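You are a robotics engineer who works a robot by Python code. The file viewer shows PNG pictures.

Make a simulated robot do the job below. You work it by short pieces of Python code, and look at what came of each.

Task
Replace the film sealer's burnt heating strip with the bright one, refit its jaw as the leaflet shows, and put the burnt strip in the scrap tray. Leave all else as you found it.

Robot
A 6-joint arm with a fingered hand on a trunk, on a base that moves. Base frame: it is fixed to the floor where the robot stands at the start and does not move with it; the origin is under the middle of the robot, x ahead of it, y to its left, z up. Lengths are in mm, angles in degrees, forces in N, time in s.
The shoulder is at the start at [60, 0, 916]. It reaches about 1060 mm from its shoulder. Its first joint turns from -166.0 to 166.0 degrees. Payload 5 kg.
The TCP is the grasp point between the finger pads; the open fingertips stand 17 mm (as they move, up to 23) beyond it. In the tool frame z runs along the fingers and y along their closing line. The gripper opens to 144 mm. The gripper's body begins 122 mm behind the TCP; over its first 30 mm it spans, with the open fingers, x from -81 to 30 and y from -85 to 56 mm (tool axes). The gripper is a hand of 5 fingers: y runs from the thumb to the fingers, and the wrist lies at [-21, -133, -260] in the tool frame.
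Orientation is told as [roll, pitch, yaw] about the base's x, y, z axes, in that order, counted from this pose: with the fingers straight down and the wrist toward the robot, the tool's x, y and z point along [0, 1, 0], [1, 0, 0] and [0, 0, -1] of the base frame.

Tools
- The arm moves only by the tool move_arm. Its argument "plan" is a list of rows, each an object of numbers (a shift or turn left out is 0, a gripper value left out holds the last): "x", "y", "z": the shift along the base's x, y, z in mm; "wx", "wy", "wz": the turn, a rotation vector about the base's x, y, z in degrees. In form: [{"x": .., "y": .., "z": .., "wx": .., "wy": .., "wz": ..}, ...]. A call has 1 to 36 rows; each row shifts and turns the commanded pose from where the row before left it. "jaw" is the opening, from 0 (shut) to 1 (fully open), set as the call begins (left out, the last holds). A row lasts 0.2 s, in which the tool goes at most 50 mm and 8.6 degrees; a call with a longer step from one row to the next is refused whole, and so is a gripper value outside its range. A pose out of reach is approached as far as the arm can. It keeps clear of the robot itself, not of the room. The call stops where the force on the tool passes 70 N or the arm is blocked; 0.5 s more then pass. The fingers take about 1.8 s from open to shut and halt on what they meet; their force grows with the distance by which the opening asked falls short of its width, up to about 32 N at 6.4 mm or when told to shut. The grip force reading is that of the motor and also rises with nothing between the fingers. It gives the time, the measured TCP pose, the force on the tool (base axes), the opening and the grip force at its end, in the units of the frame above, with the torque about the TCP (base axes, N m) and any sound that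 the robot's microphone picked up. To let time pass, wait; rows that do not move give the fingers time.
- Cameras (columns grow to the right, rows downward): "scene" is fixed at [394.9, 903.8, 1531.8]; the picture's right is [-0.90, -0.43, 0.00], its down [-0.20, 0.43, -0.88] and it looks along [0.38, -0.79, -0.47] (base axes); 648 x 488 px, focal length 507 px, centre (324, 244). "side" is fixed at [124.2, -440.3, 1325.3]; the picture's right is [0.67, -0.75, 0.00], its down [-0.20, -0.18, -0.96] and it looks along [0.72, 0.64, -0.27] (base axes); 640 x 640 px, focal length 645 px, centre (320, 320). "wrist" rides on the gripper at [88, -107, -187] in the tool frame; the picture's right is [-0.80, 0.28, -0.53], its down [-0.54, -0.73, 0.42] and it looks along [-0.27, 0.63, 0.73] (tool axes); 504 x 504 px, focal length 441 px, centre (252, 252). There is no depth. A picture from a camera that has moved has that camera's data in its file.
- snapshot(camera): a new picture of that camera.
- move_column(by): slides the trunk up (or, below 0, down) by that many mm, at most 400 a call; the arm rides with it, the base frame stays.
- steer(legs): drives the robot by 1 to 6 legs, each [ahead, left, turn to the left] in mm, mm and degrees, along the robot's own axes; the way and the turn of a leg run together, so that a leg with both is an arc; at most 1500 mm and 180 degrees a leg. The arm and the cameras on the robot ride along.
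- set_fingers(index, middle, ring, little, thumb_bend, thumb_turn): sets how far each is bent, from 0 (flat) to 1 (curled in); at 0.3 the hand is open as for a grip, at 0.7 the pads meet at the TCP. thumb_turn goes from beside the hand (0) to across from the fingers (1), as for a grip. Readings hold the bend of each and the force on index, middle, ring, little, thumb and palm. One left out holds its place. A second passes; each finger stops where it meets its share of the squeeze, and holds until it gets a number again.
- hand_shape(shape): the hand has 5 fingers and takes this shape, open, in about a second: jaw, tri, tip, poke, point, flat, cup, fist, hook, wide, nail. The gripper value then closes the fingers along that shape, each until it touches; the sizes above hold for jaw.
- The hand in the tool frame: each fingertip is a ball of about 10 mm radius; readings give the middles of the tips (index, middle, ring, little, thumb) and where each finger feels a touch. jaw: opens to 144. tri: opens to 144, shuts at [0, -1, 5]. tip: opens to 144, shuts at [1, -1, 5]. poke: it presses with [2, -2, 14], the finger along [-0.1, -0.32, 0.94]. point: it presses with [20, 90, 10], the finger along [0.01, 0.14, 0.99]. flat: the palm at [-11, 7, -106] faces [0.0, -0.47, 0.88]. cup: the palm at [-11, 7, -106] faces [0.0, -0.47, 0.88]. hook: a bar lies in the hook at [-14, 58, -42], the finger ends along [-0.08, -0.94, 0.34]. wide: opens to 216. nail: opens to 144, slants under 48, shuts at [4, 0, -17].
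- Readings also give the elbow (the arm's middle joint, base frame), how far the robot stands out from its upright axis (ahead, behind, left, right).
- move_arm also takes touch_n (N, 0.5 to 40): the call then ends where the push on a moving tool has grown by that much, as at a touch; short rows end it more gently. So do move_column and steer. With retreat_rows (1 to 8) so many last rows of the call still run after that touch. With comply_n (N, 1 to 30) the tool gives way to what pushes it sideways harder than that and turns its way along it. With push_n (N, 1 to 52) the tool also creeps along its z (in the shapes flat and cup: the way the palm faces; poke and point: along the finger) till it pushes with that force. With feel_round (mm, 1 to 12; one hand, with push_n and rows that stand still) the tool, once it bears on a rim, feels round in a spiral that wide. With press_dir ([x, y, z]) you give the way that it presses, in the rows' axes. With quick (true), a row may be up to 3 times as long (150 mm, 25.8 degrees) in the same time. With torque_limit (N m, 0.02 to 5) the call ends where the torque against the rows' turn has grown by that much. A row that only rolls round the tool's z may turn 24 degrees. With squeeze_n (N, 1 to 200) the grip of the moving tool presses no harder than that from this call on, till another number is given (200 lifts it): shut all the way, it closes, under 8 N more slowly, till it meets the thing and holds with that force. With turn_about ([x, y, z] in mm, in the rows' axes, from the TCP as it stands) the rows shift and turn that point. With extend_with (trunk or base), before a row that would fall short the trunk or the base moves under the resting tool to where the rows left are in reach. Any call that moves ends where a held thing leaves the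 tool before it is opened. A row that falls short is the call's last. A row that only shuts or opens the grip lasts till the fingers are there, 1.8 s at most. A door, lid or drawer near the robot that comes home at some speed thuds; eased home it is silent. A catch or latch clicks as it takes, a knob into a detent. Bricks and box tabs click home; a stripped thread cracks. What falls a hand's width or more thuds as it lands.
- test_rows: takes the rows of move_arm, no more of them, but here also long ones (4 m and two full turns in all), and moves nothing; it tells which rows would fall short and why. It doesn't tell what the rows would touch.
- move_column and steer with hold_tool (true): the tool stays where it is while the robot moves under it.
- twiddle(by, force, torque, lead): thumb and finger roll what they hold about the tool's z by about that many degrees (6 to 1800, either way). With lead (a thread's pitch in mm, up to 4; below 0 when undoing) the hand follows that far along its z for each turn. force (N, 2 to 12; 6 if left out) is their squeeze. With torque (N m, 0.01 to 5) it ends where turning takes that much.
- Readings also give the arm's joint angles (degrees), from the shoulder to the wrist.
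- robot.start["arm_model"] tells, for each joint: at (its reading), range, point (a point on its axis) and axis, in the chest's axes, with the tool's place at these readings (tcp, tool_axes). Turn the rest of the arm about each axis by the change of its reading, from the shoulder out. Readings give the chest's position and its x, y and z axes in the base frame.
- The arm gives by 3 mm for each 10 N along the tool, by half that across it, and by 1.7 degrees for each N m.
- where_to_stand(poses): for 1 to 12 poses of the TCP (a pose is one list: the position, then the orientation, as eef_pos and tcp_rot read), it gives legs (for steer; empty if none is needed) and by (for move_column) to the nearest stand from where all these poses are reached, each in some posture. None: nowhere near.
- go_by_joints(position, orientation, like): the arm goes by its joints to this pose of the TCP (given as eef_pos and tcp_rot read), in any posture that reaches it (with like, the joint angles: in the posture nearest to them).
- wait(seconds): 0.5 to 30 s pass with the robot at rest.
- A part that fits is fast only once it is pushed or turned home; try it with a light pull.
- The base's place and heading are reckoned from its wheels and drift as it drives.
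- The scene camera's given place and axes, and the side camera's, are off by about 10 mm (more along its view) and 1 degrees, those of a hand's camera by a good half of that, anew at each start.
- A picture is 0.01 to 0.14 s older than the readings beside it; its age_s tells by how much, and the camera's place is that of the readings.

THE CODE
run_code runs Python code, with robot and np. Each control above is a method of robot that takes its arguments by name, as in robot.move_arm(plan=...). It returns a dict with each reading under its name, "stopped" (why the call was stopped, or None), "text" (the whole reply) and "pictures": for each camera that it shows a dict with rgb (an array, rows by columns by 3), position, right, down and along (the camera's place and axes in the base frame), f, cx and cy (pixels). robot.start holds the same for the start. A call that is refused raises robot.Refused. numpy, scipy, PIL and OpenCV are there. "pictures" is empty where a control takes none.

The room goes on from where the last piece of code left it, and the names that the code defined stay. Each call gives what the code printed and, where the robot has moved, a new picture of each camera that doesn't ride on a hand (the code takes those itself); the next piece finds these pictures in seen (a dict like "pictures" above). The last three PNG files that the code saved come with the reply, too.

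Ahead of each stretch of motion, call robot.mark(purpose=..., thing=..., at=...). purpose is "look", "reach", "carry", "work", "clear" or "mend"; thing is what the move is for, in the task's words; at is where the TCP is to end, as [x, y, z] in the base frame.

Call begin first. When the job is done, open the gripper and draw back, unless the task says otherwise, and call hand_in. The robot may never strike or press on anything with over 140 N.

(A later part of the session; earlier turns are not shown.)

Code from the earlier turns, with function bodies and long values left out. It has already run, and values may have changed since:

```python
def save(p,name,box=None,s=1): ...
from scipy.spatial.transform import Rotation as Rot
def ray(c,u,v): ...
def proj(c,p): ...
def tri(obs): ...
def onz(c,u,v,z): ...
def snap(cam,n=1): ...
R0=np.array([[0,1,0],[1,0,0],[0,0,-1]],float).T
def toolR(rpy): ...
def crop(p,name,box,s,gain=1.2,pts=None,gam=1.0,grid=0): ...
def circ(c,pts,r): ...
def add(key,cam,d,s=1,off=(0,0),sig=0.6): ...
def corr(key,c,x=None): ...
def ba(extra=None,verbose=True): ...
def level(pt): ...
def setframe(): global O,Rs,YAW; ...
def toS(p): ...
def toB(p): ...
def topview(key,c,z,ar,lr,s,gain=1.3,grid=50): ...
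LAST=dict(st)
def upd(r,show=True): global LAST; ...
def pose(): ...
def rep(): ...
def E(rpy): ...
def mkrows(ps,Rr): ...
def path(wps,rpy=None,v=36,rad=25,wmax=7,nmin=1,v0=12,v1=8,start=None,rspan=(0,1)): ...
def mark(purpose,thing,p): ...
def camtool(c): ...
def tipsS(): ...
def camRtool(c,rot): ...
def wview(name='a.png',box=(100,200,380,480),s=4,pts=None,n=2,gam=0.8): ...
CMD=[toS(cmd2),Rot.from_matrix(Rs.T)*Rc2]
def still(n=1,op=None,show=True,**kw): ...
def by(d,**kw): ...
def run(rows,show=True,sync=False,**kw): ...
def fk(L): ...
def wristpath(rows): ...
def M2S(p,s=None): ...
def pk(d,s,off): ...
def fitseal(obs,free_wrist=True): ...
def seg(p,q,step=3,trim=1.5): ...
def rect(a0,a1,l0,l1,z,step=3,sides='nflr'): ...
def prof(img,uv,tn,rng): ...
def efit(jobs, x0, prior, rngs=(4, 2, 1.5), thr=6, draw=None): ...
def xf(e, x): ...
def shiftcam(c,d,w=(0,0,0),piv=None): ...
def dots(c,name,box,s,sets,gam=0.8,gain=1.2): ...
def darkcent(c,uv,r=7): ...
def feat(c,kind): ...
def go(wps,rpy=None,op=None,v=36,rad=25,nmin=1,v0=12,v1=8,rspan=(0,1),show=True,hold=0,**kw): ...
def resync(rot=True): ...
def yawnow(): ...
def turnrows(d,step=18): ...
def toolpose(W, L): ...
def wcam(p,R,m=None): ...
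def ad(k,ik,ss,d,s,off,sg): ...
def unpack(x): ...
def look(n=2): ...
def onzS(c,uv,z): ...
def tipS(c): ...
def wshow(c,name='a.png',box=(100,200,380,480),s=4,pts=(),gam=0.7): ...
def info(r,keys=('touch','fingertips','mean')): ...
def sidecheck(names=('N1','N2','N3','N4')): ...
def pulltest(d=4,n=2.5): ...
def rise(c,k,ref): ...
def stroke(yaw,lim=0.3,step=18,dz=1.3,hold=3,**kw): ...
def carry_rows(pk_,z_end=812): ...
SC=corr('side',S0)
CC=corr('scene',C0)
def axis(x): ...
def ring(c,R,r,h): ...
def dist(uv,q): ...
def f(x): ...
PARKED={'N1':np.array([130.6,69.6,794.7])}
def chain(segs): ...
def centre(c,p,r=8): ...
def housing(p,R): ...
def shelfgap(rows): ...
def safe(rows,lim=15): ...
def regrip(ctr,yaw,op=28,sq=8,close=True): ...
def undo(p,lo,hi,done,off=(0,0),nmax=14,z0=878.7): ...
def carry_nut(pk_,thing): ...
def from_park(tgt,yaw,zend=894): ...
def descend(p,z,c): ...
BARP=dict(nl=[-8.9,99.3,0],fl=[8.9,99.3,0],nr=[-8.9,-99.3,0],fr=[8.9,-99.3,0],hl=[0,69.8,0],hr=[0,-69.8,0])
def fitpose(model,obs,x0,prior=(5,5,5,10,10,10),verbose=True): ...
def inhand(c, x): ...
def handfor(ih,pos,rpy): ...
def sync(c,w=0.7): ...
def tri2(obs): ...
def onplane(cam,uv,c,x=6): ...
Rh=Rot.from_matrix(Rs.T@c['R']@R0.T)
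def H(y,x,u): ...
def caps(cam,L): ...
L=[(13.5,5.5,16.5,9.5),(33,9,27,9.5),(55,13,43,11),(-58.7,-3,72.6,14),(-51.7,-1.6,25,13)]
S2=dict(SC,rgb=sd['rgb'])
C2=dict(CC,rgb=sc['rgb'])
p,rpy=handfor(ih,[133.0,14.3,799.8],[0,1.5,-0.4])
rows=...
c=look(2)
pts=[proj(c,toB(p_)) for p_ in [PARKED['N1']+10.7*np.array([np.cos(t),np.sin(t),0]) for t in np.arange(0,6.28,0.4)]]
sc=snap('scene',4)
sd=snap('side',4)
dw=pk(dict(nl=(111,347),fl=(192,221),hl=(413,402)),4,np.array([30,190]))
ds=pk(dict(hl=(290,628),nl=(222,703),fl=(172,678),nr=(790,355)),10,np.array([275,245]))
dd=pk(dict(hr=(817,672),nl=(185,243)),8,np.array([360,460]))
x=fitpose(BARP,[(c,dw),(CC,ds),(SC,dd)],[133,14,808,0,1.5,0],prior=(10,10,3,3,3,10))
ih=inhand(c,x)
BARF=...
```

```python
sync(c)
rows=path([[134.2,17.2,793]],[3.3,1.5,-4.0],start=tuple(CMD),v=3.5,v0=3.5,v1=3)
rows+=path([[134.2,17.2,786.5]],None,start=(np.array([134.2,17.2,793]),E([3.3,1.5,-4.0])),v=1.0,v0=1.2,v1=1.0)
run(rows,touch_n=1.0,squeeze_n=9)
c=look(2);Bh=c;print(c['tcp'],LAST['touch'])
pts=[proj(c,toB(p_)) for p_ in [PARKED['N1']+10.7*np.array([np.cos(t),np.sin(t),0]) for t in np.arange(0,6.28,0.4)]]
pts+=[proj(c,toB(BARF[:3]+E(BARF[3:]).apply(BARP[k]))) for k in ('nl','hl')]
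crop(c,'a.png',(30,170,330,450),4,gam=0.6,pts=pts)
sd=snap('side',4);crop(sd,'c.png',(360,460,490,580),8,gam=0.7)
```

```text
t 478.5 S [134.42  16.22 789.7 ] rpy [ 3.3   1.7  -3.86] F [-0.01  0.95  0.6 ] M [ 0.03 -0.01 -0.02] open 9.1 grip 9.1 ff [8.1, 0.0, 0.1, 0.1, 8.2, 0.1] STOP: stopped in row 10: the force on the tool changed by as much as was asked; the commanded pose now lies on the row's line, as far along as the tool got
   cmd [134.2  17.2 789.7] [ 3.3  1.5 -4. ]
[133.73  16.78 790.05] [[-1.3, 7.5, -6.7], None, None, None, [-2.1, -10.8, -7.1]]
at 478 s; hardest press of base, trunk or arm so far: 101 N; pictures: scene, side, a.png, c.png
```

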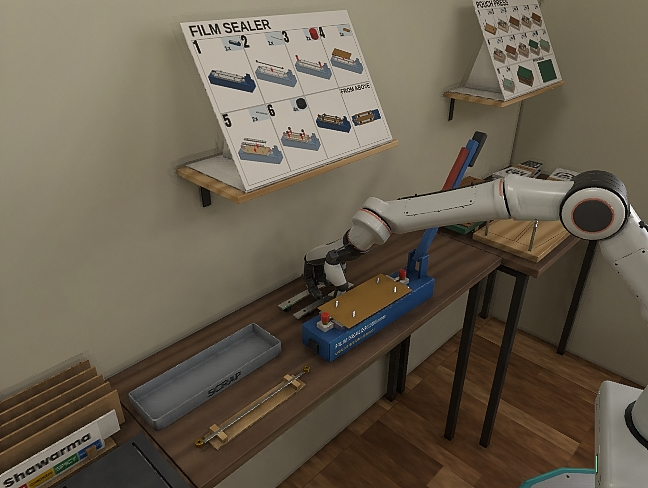

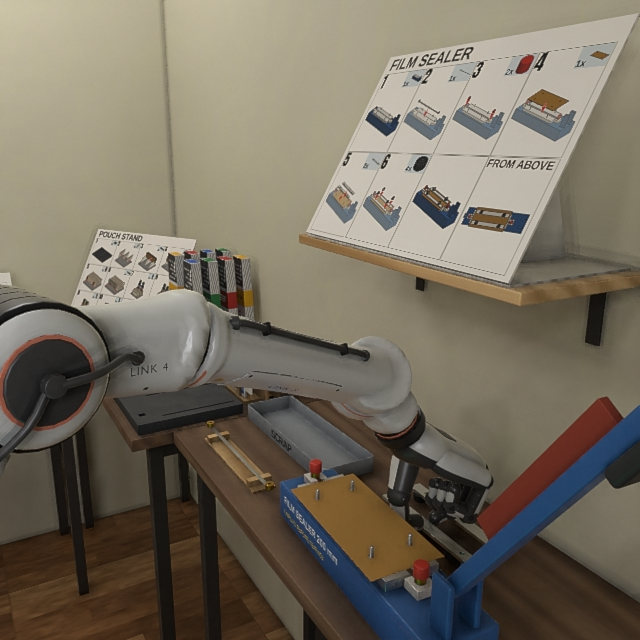

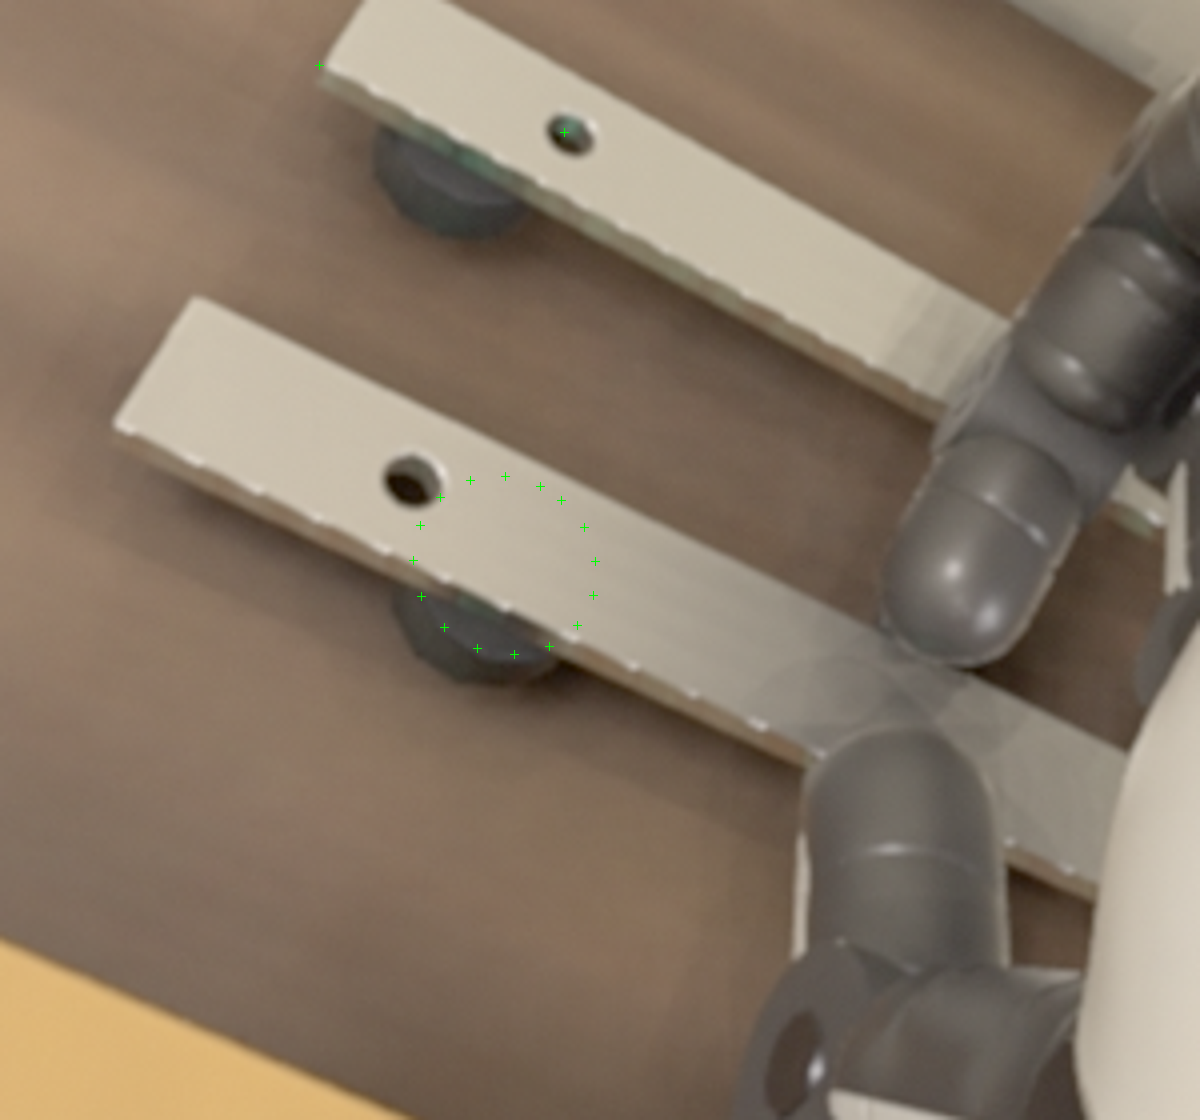

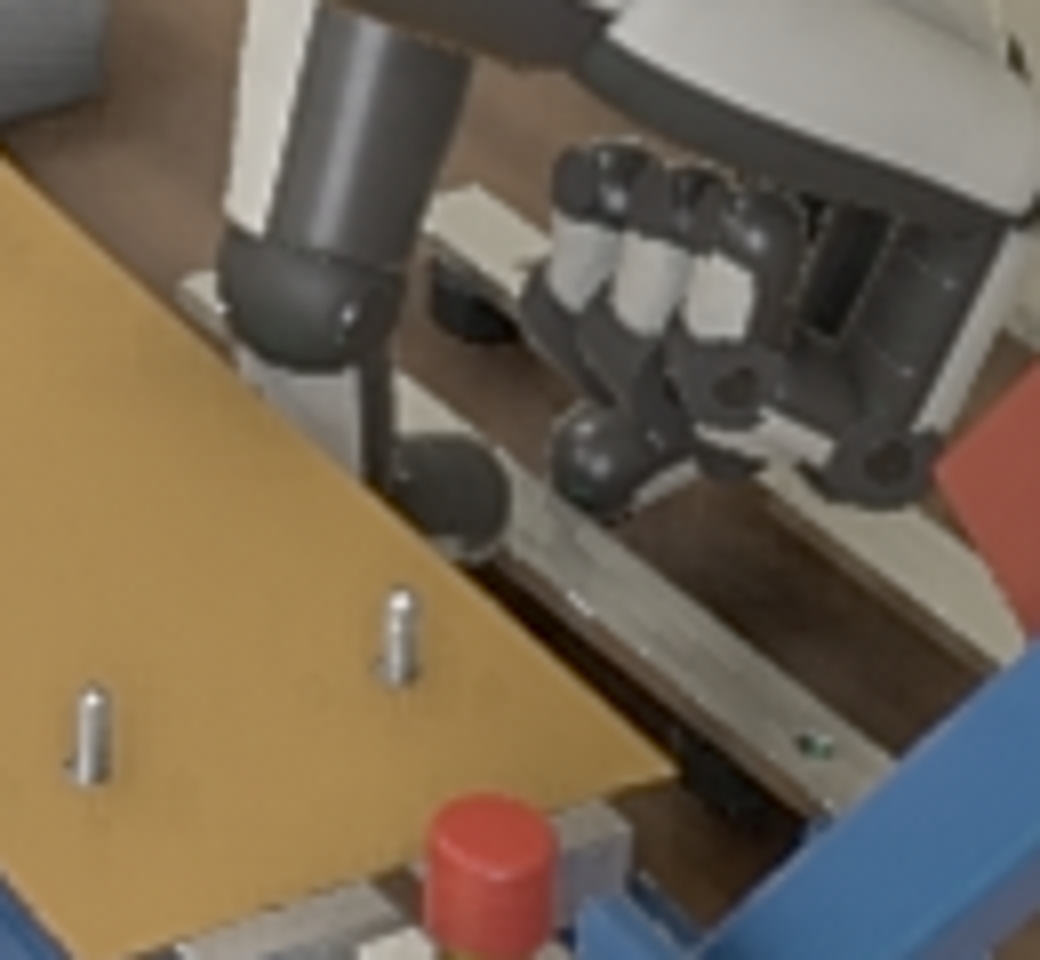

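```python
mark('clear','clamp bar',[135,17,830])
still(2,op=20)
c=look(2)
BARN=fitpose(BARP,[(c,pk(dict(nl=(114,424),fl=(194,295),hl=(416,478)),4,np.array([30,170])))],[133,14,799.8,0,0,0],prior=(10,10,.3,.2,.2,10))
crop(c,'a.png',(30,170,330,450),3,gam=0.6,pts=[proj(c,toB(BARN[:3]+E(BARN[3:]).apply(BARP[k]))) for k in ('nl','fl','hl')])
SH=M2S([0,0,853.6]);print(SH)
mark('reach','cover sheet',[SH[0],SH[1]+2,857])
rows=chain([([[135,17,835],[126,14,888],[40,7,905],[SH[0],SH[1]+2,903]],[0,0,-2.9],dict(v=34,v0=7,v1=9,rad=22,rspan=(0.15,0.9)))])
print(len(rows),shelfgap(rows).min())
run(safe(rows))
upd(robot.hand_shape(shape='tri'));rep()
c=look(2)
P=[M2S([s*49.7,t,854.3]) for s in(-1,1) for t in(107.5,60,20,-20)]
wshow(c,'b.png',(0,0,504,504),2,pts=P)
print(LAST['fingertips'])
```

```text
t 480.2 S [134.45  16.12 789.6 ] rpy [ 3.3   1.7  -3.86] F [-0.72 -0.67 -0.2 ] M [-0.02 -0.04  0.  ] open 20.2 grip 0.2 ff [0.2, 0.0, 0.0, 0.1, 0.0, 0.0] STOP: None
   cmd [134.2  17.2 789.7] [ 3.3  1.5 -4. ]
pose [133.2   13.86 799.89   0.04   0.02   0.4 ] res [ 0.3  0.4  0.2 -0.2 -0.9 -0.1]
[ 10.64   3.5  853.6 ]
10 27.476152454805007
t 482.6 S [ 10.05   5.39 902.5 ] rpy [ 0.1  -0.   -2.96] F [ 1.08 -0.06  0.1 ] M [ 0.03 -0.03 -0.02] open 20.2 grip 0.1 ff [0.0, 0.1, 0.1, 0.0, 0.0, 0.1] STOP: None
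   cmd [ 10.64   5.5  903.  ] [ 0.   0.  -2.9]
t 483.5 S [ 10.21   5.54 902.4 ] rpy [ 0.1   0.1  -2.96] F [-0.19 -0.06 -0.8 ] M [-0.    0.01  0.  ] open 132.1 grip 0.0 ff [0.0, 0.0, 0.0, 0.0, 0.0, 0.1] STOP: None
t 483.5 S [ 10.21   5.54 902.4 ] rpy [ 0.1   0.1  -2.96] F [-0.19 -0.06 -0.8 ] M [-0.    0.01  0.  ] open 132.1 grip 0.0 ff [0.0, 0.0, 0.0, 0.0, 0.0, 0.1] STOP: None
[[10.9, 77.1, 5.7], [-13.1, 73.8, 6.1], [-34.2, -10.2, -77.9], [-50.8, -12.0, -88.3], [1.0, -82.4, 2.9]]
at 484 s; hardest press of base, trunk or arm so far: 101 N; pictures: scene, side, a.png, b.png
```

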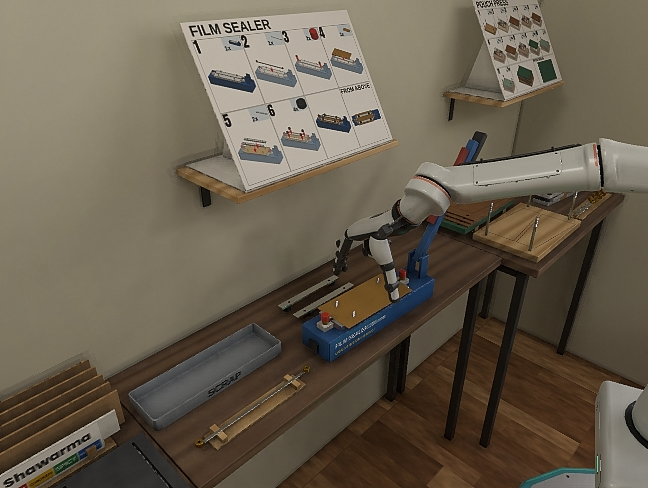

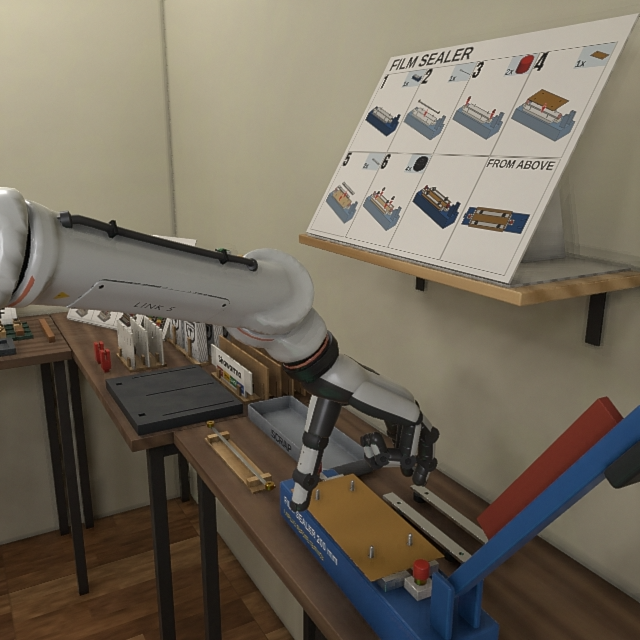

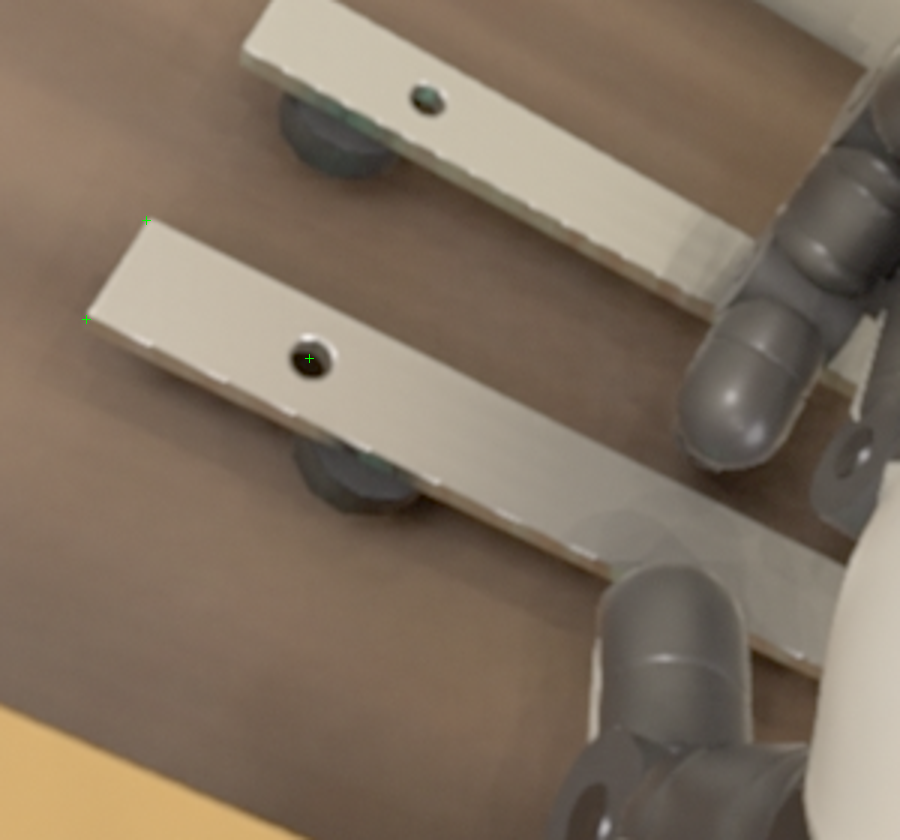

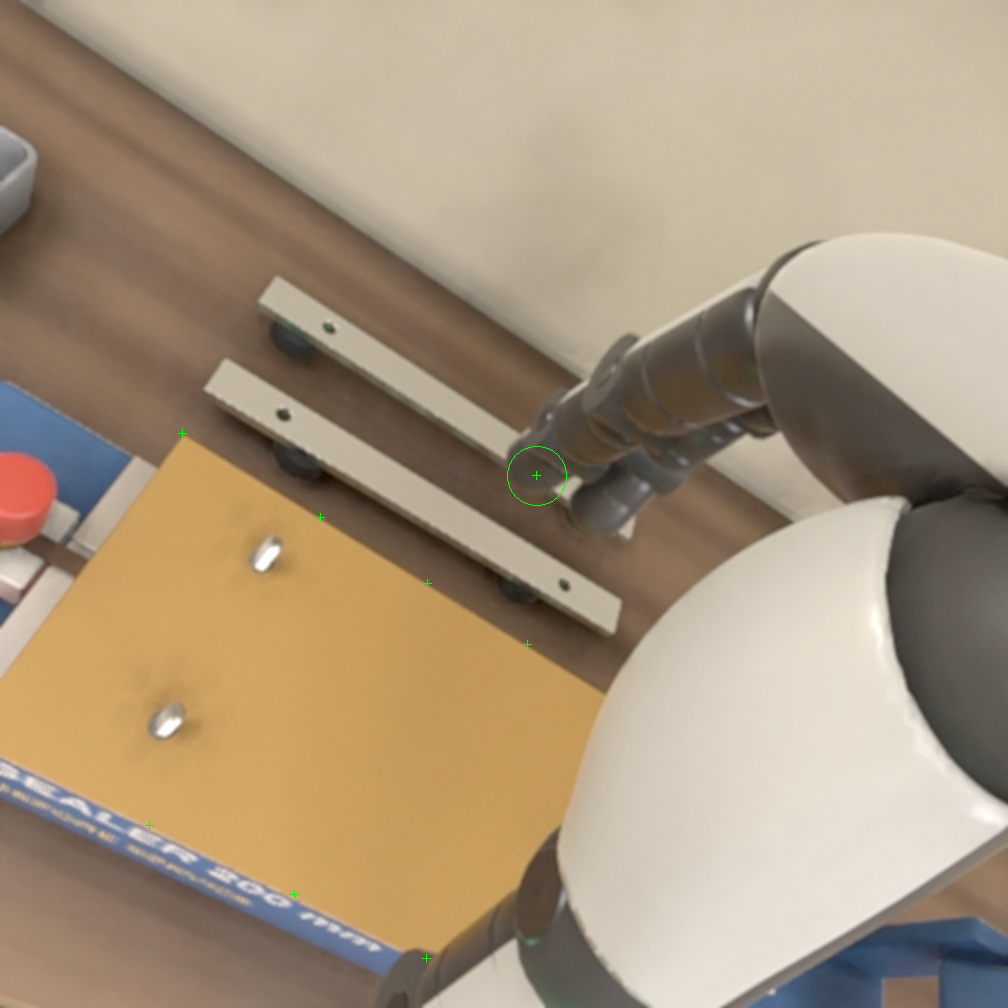

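```python
sync(c)
go([[SH[0],SH[1]+2,857.5]],[0,0,-2.9],op=114,v=12,v0=6,v1=4,hold=1)
c=look(2)
wshow(c,'a.png',(0,100,400,504),2.6,pts=P)
print(c['tcp'],LAST['fingertips'],tipS(c))
sd=snap('side',4);crop(sd,'b.png',(280,440,450,600),7,gam=0.7)
sc=snap('scene',4);crop(sc,'c.png',(315,240,425,335),10,gam=0.7)
```

```text
t 487.5 S [ 10.     3.68 857.4 ] rpy [ 0.1   0.1  -2.96] F [-0.29  0.22  0.5 ] M [-0.05  0.   -0.03] open 114.4 grip 0.1 ff [0.0, 0.1, 0.0, 0.0, 0.0, 0.0] STOP: None
   cmd [ 10.64   5.5  857.5 ] [ 0.   0.  -2.9]
[  9.43   3.82 857.98] [[11.8, 66.9, 6.3], [-12.7, 67.1, 4.9], [-34.2, -10.2, -77.9], [-50.8, -12.0, -88.3], [-0.8, -67.8, 5.2]] [[ 76.84  12.12 851.51]
 [ 75.76 -12.36 852.85]
 [ -2.32 -30.01 935.83]
 [ -4.95 -46.52 946.19]
 [-58.33   6.58 852.98]]
at 488 s; hardest press of base, trunk or arm so far: 101 N; pictures: scene, side, a.png, b.png, c.png
```

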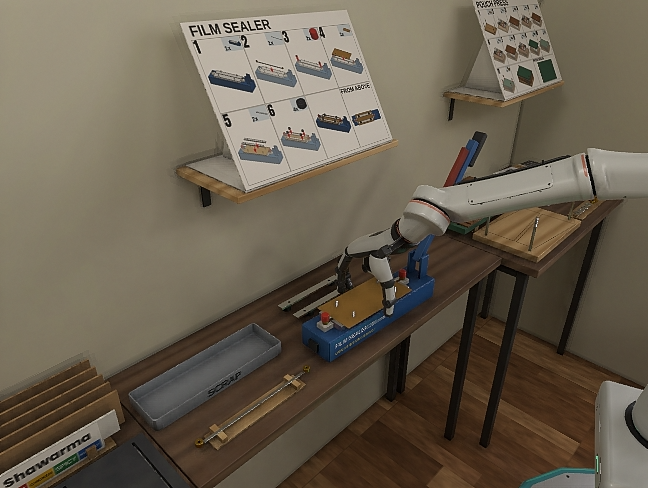

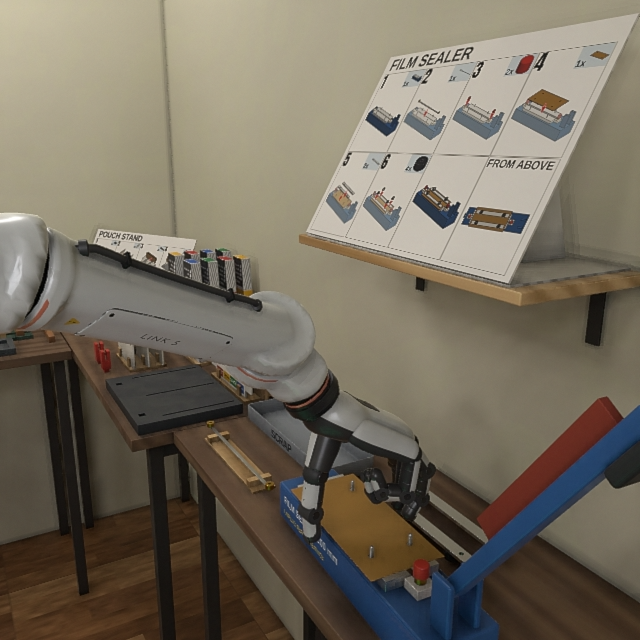

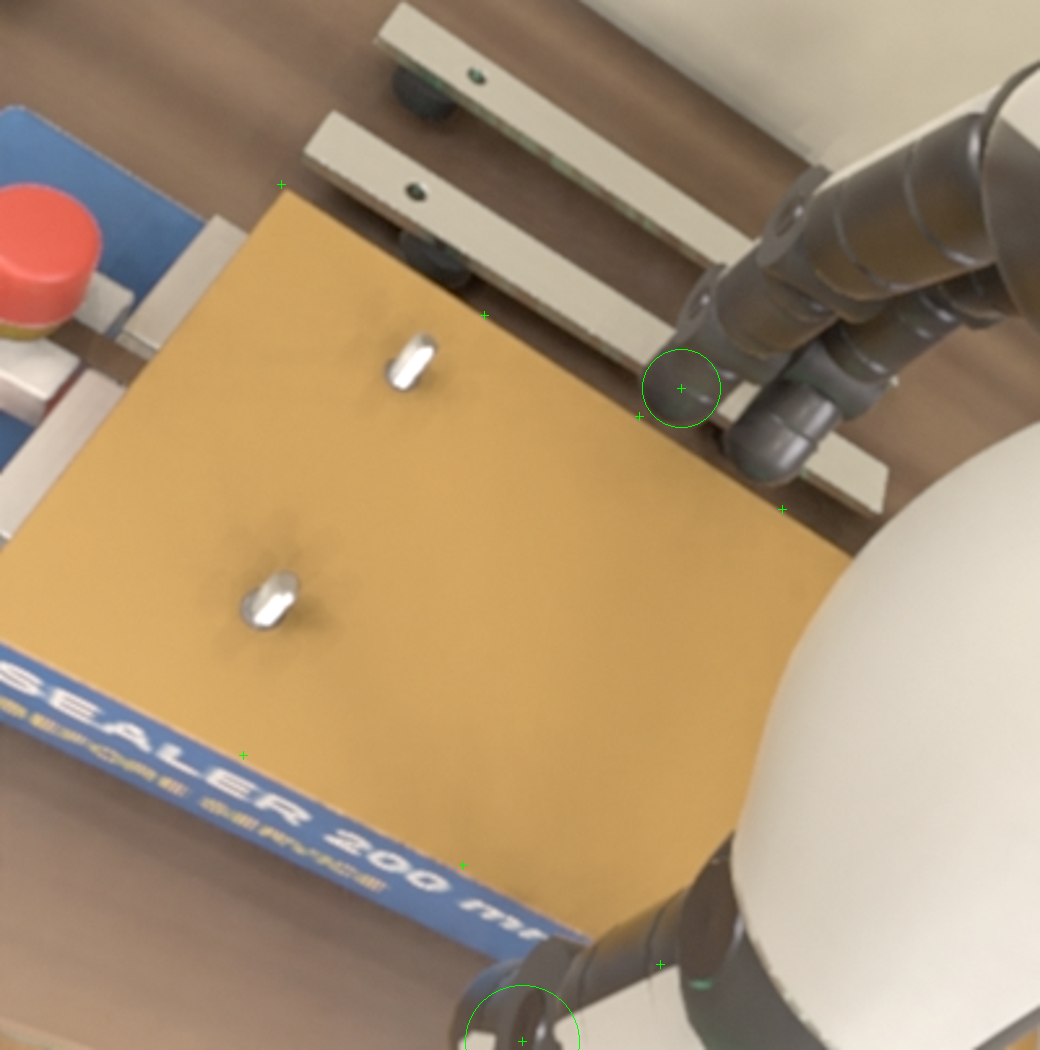

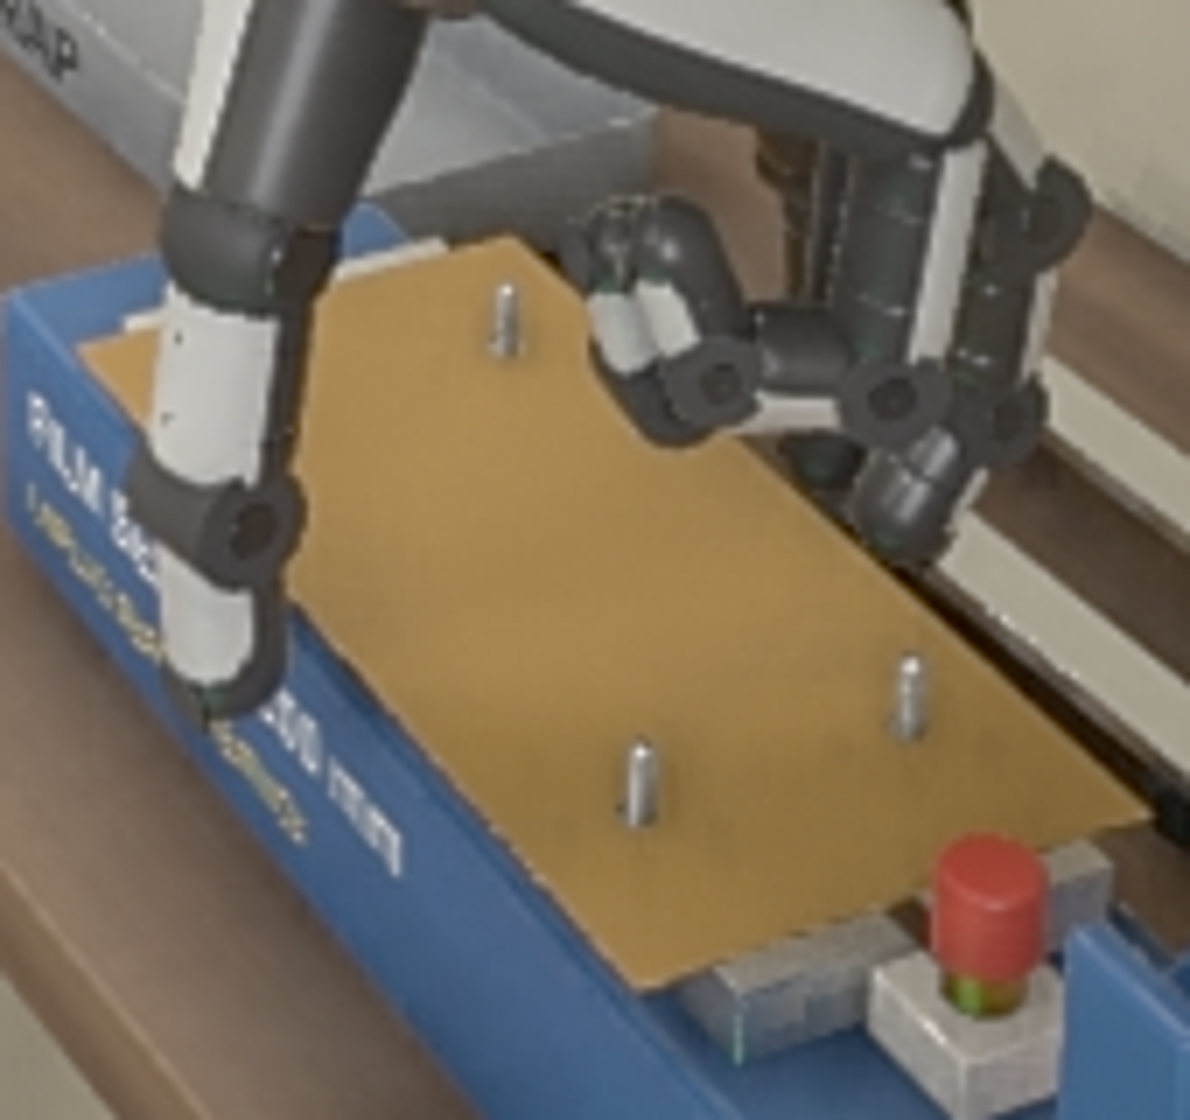

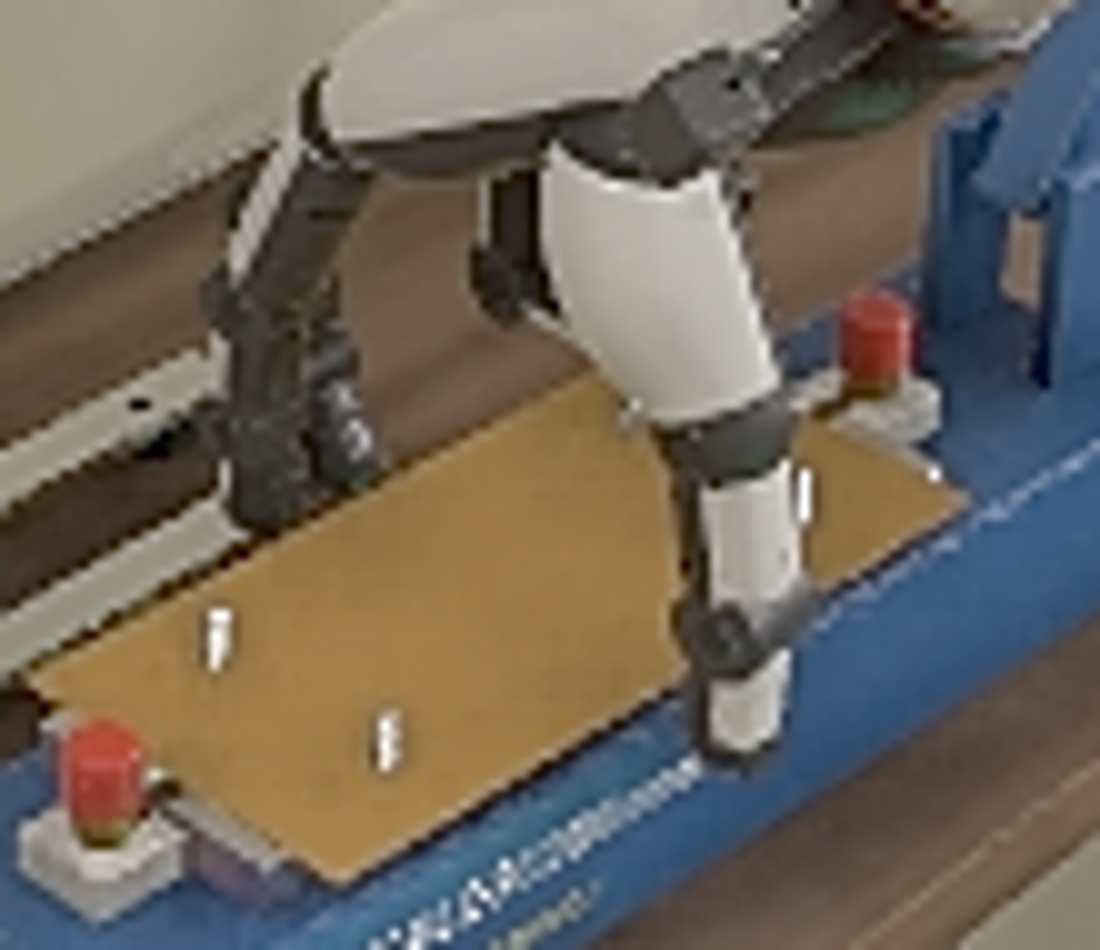

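```python
still(1,op=0,squeeze_n=6)
print(LAST['touch'],LAST['fingertips'])
c=look(2);c_sheet0=c
wshow(c,'a.png',(0,100,400,504),2.6,pts=P)
SHEETGRIP=(c['tcp'].copy(),c['R'].copy())
```

```text
t 488.8 S [ 10.07   3.49 857.6 ] rpy [ 0.1   0.1  -2.96] F [1.2 0.2 0.3] M [0.03 0.   0.  ] open 96.8 grip 6.3 ff [2.8, 2.5, 0.0, 0.0, 3.8, 0.0] STOP: None
   cmd [ 10.64   5.5  857.5 ] [ 0.   0.  -2.9]
[[12.7, 49.5, 4.4], [-11.6, 49.1, 5.3], None, None, [-0.2, -50.9, 3.6]] [[12.7, 58.2, 4.8], [-11.9, 58.3, 6.5], [-35.4, -9.4, -81.3], [-51.0, -11.9, -90.8], [-0.2, -59.6, 3.3]]
at 489 s; hardest press of base, trunk or arm so far: 101 N; pictures: scene, side, a.png
```

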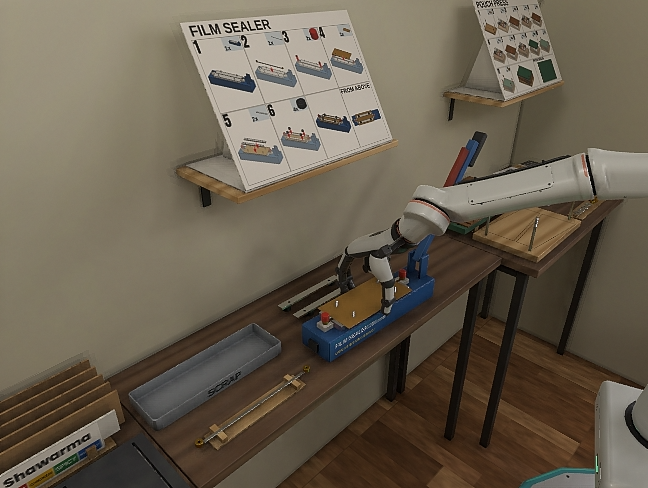

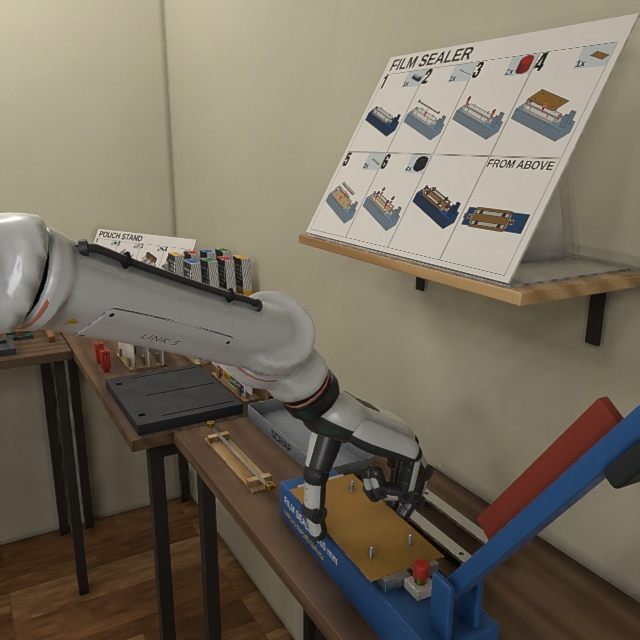

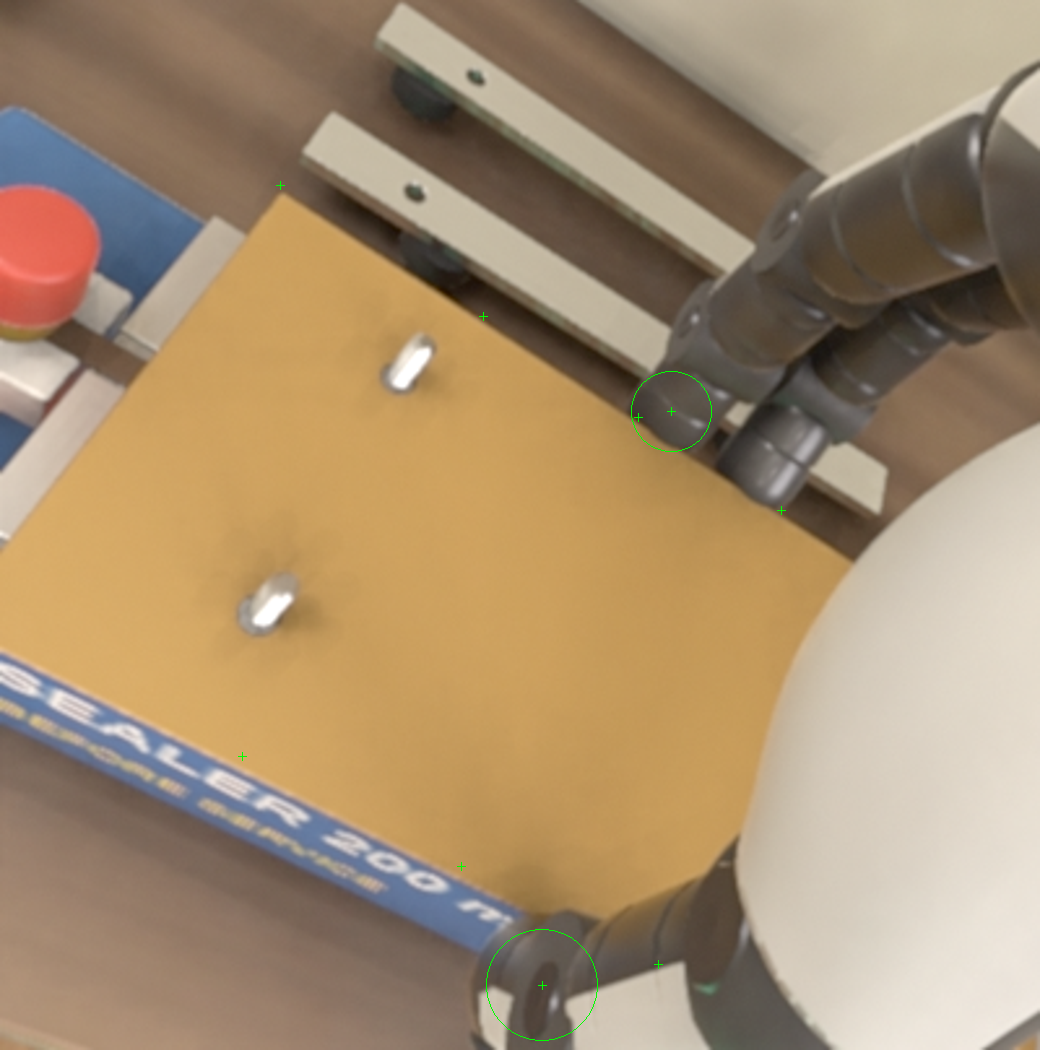

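```python
mark('carry','cover sheet',[159.5,15,804])
p0=CMD[0].copy()
rows=path([p0+[0.7,0.3,2],p0+[0.7,0.3,24]],None,start=tuple(CMD),v=5,v0=2,v1=5,rad=1)
run(safe(rows),squeeze_n=7)
print(LAST['touch'])
c=look(2);Bh=c
wshow(c,'a.png',(0,100,400,504),2.6)
sd=snap('side',4);crop(sd,'b.png',(280,440,450,600),7,gam=0.7)
sc=snap('scene',4);crop(sc,'c.png',(305,240,425,345),10,gam=0.7)
```

```text
t 490.4 S [ 11.36   4.03 880.8 ] rpy [ 0.1   0.1  -2.96] F [ 0.92 -0.21 -0.7 ] M [-0.01  0.02 -0.03] open 94.7 grip 6.6 ff [3.1, 2.9, 0.0, 0.0, 6.2, 0.1] STOP: None
   cmd [ 11.34   5.8  881.5 ] [ 0.   0.  -2.9]
[[12.1, 49.5, 3.8], [-12.1, 49.2, 3.7], None, None, [-0.4, -50.8, 4.1]]
at 490 s; hardest press of base, trunk or arm so far: 101 N; pictures: scene, side, a.png, b.png, c.png
```

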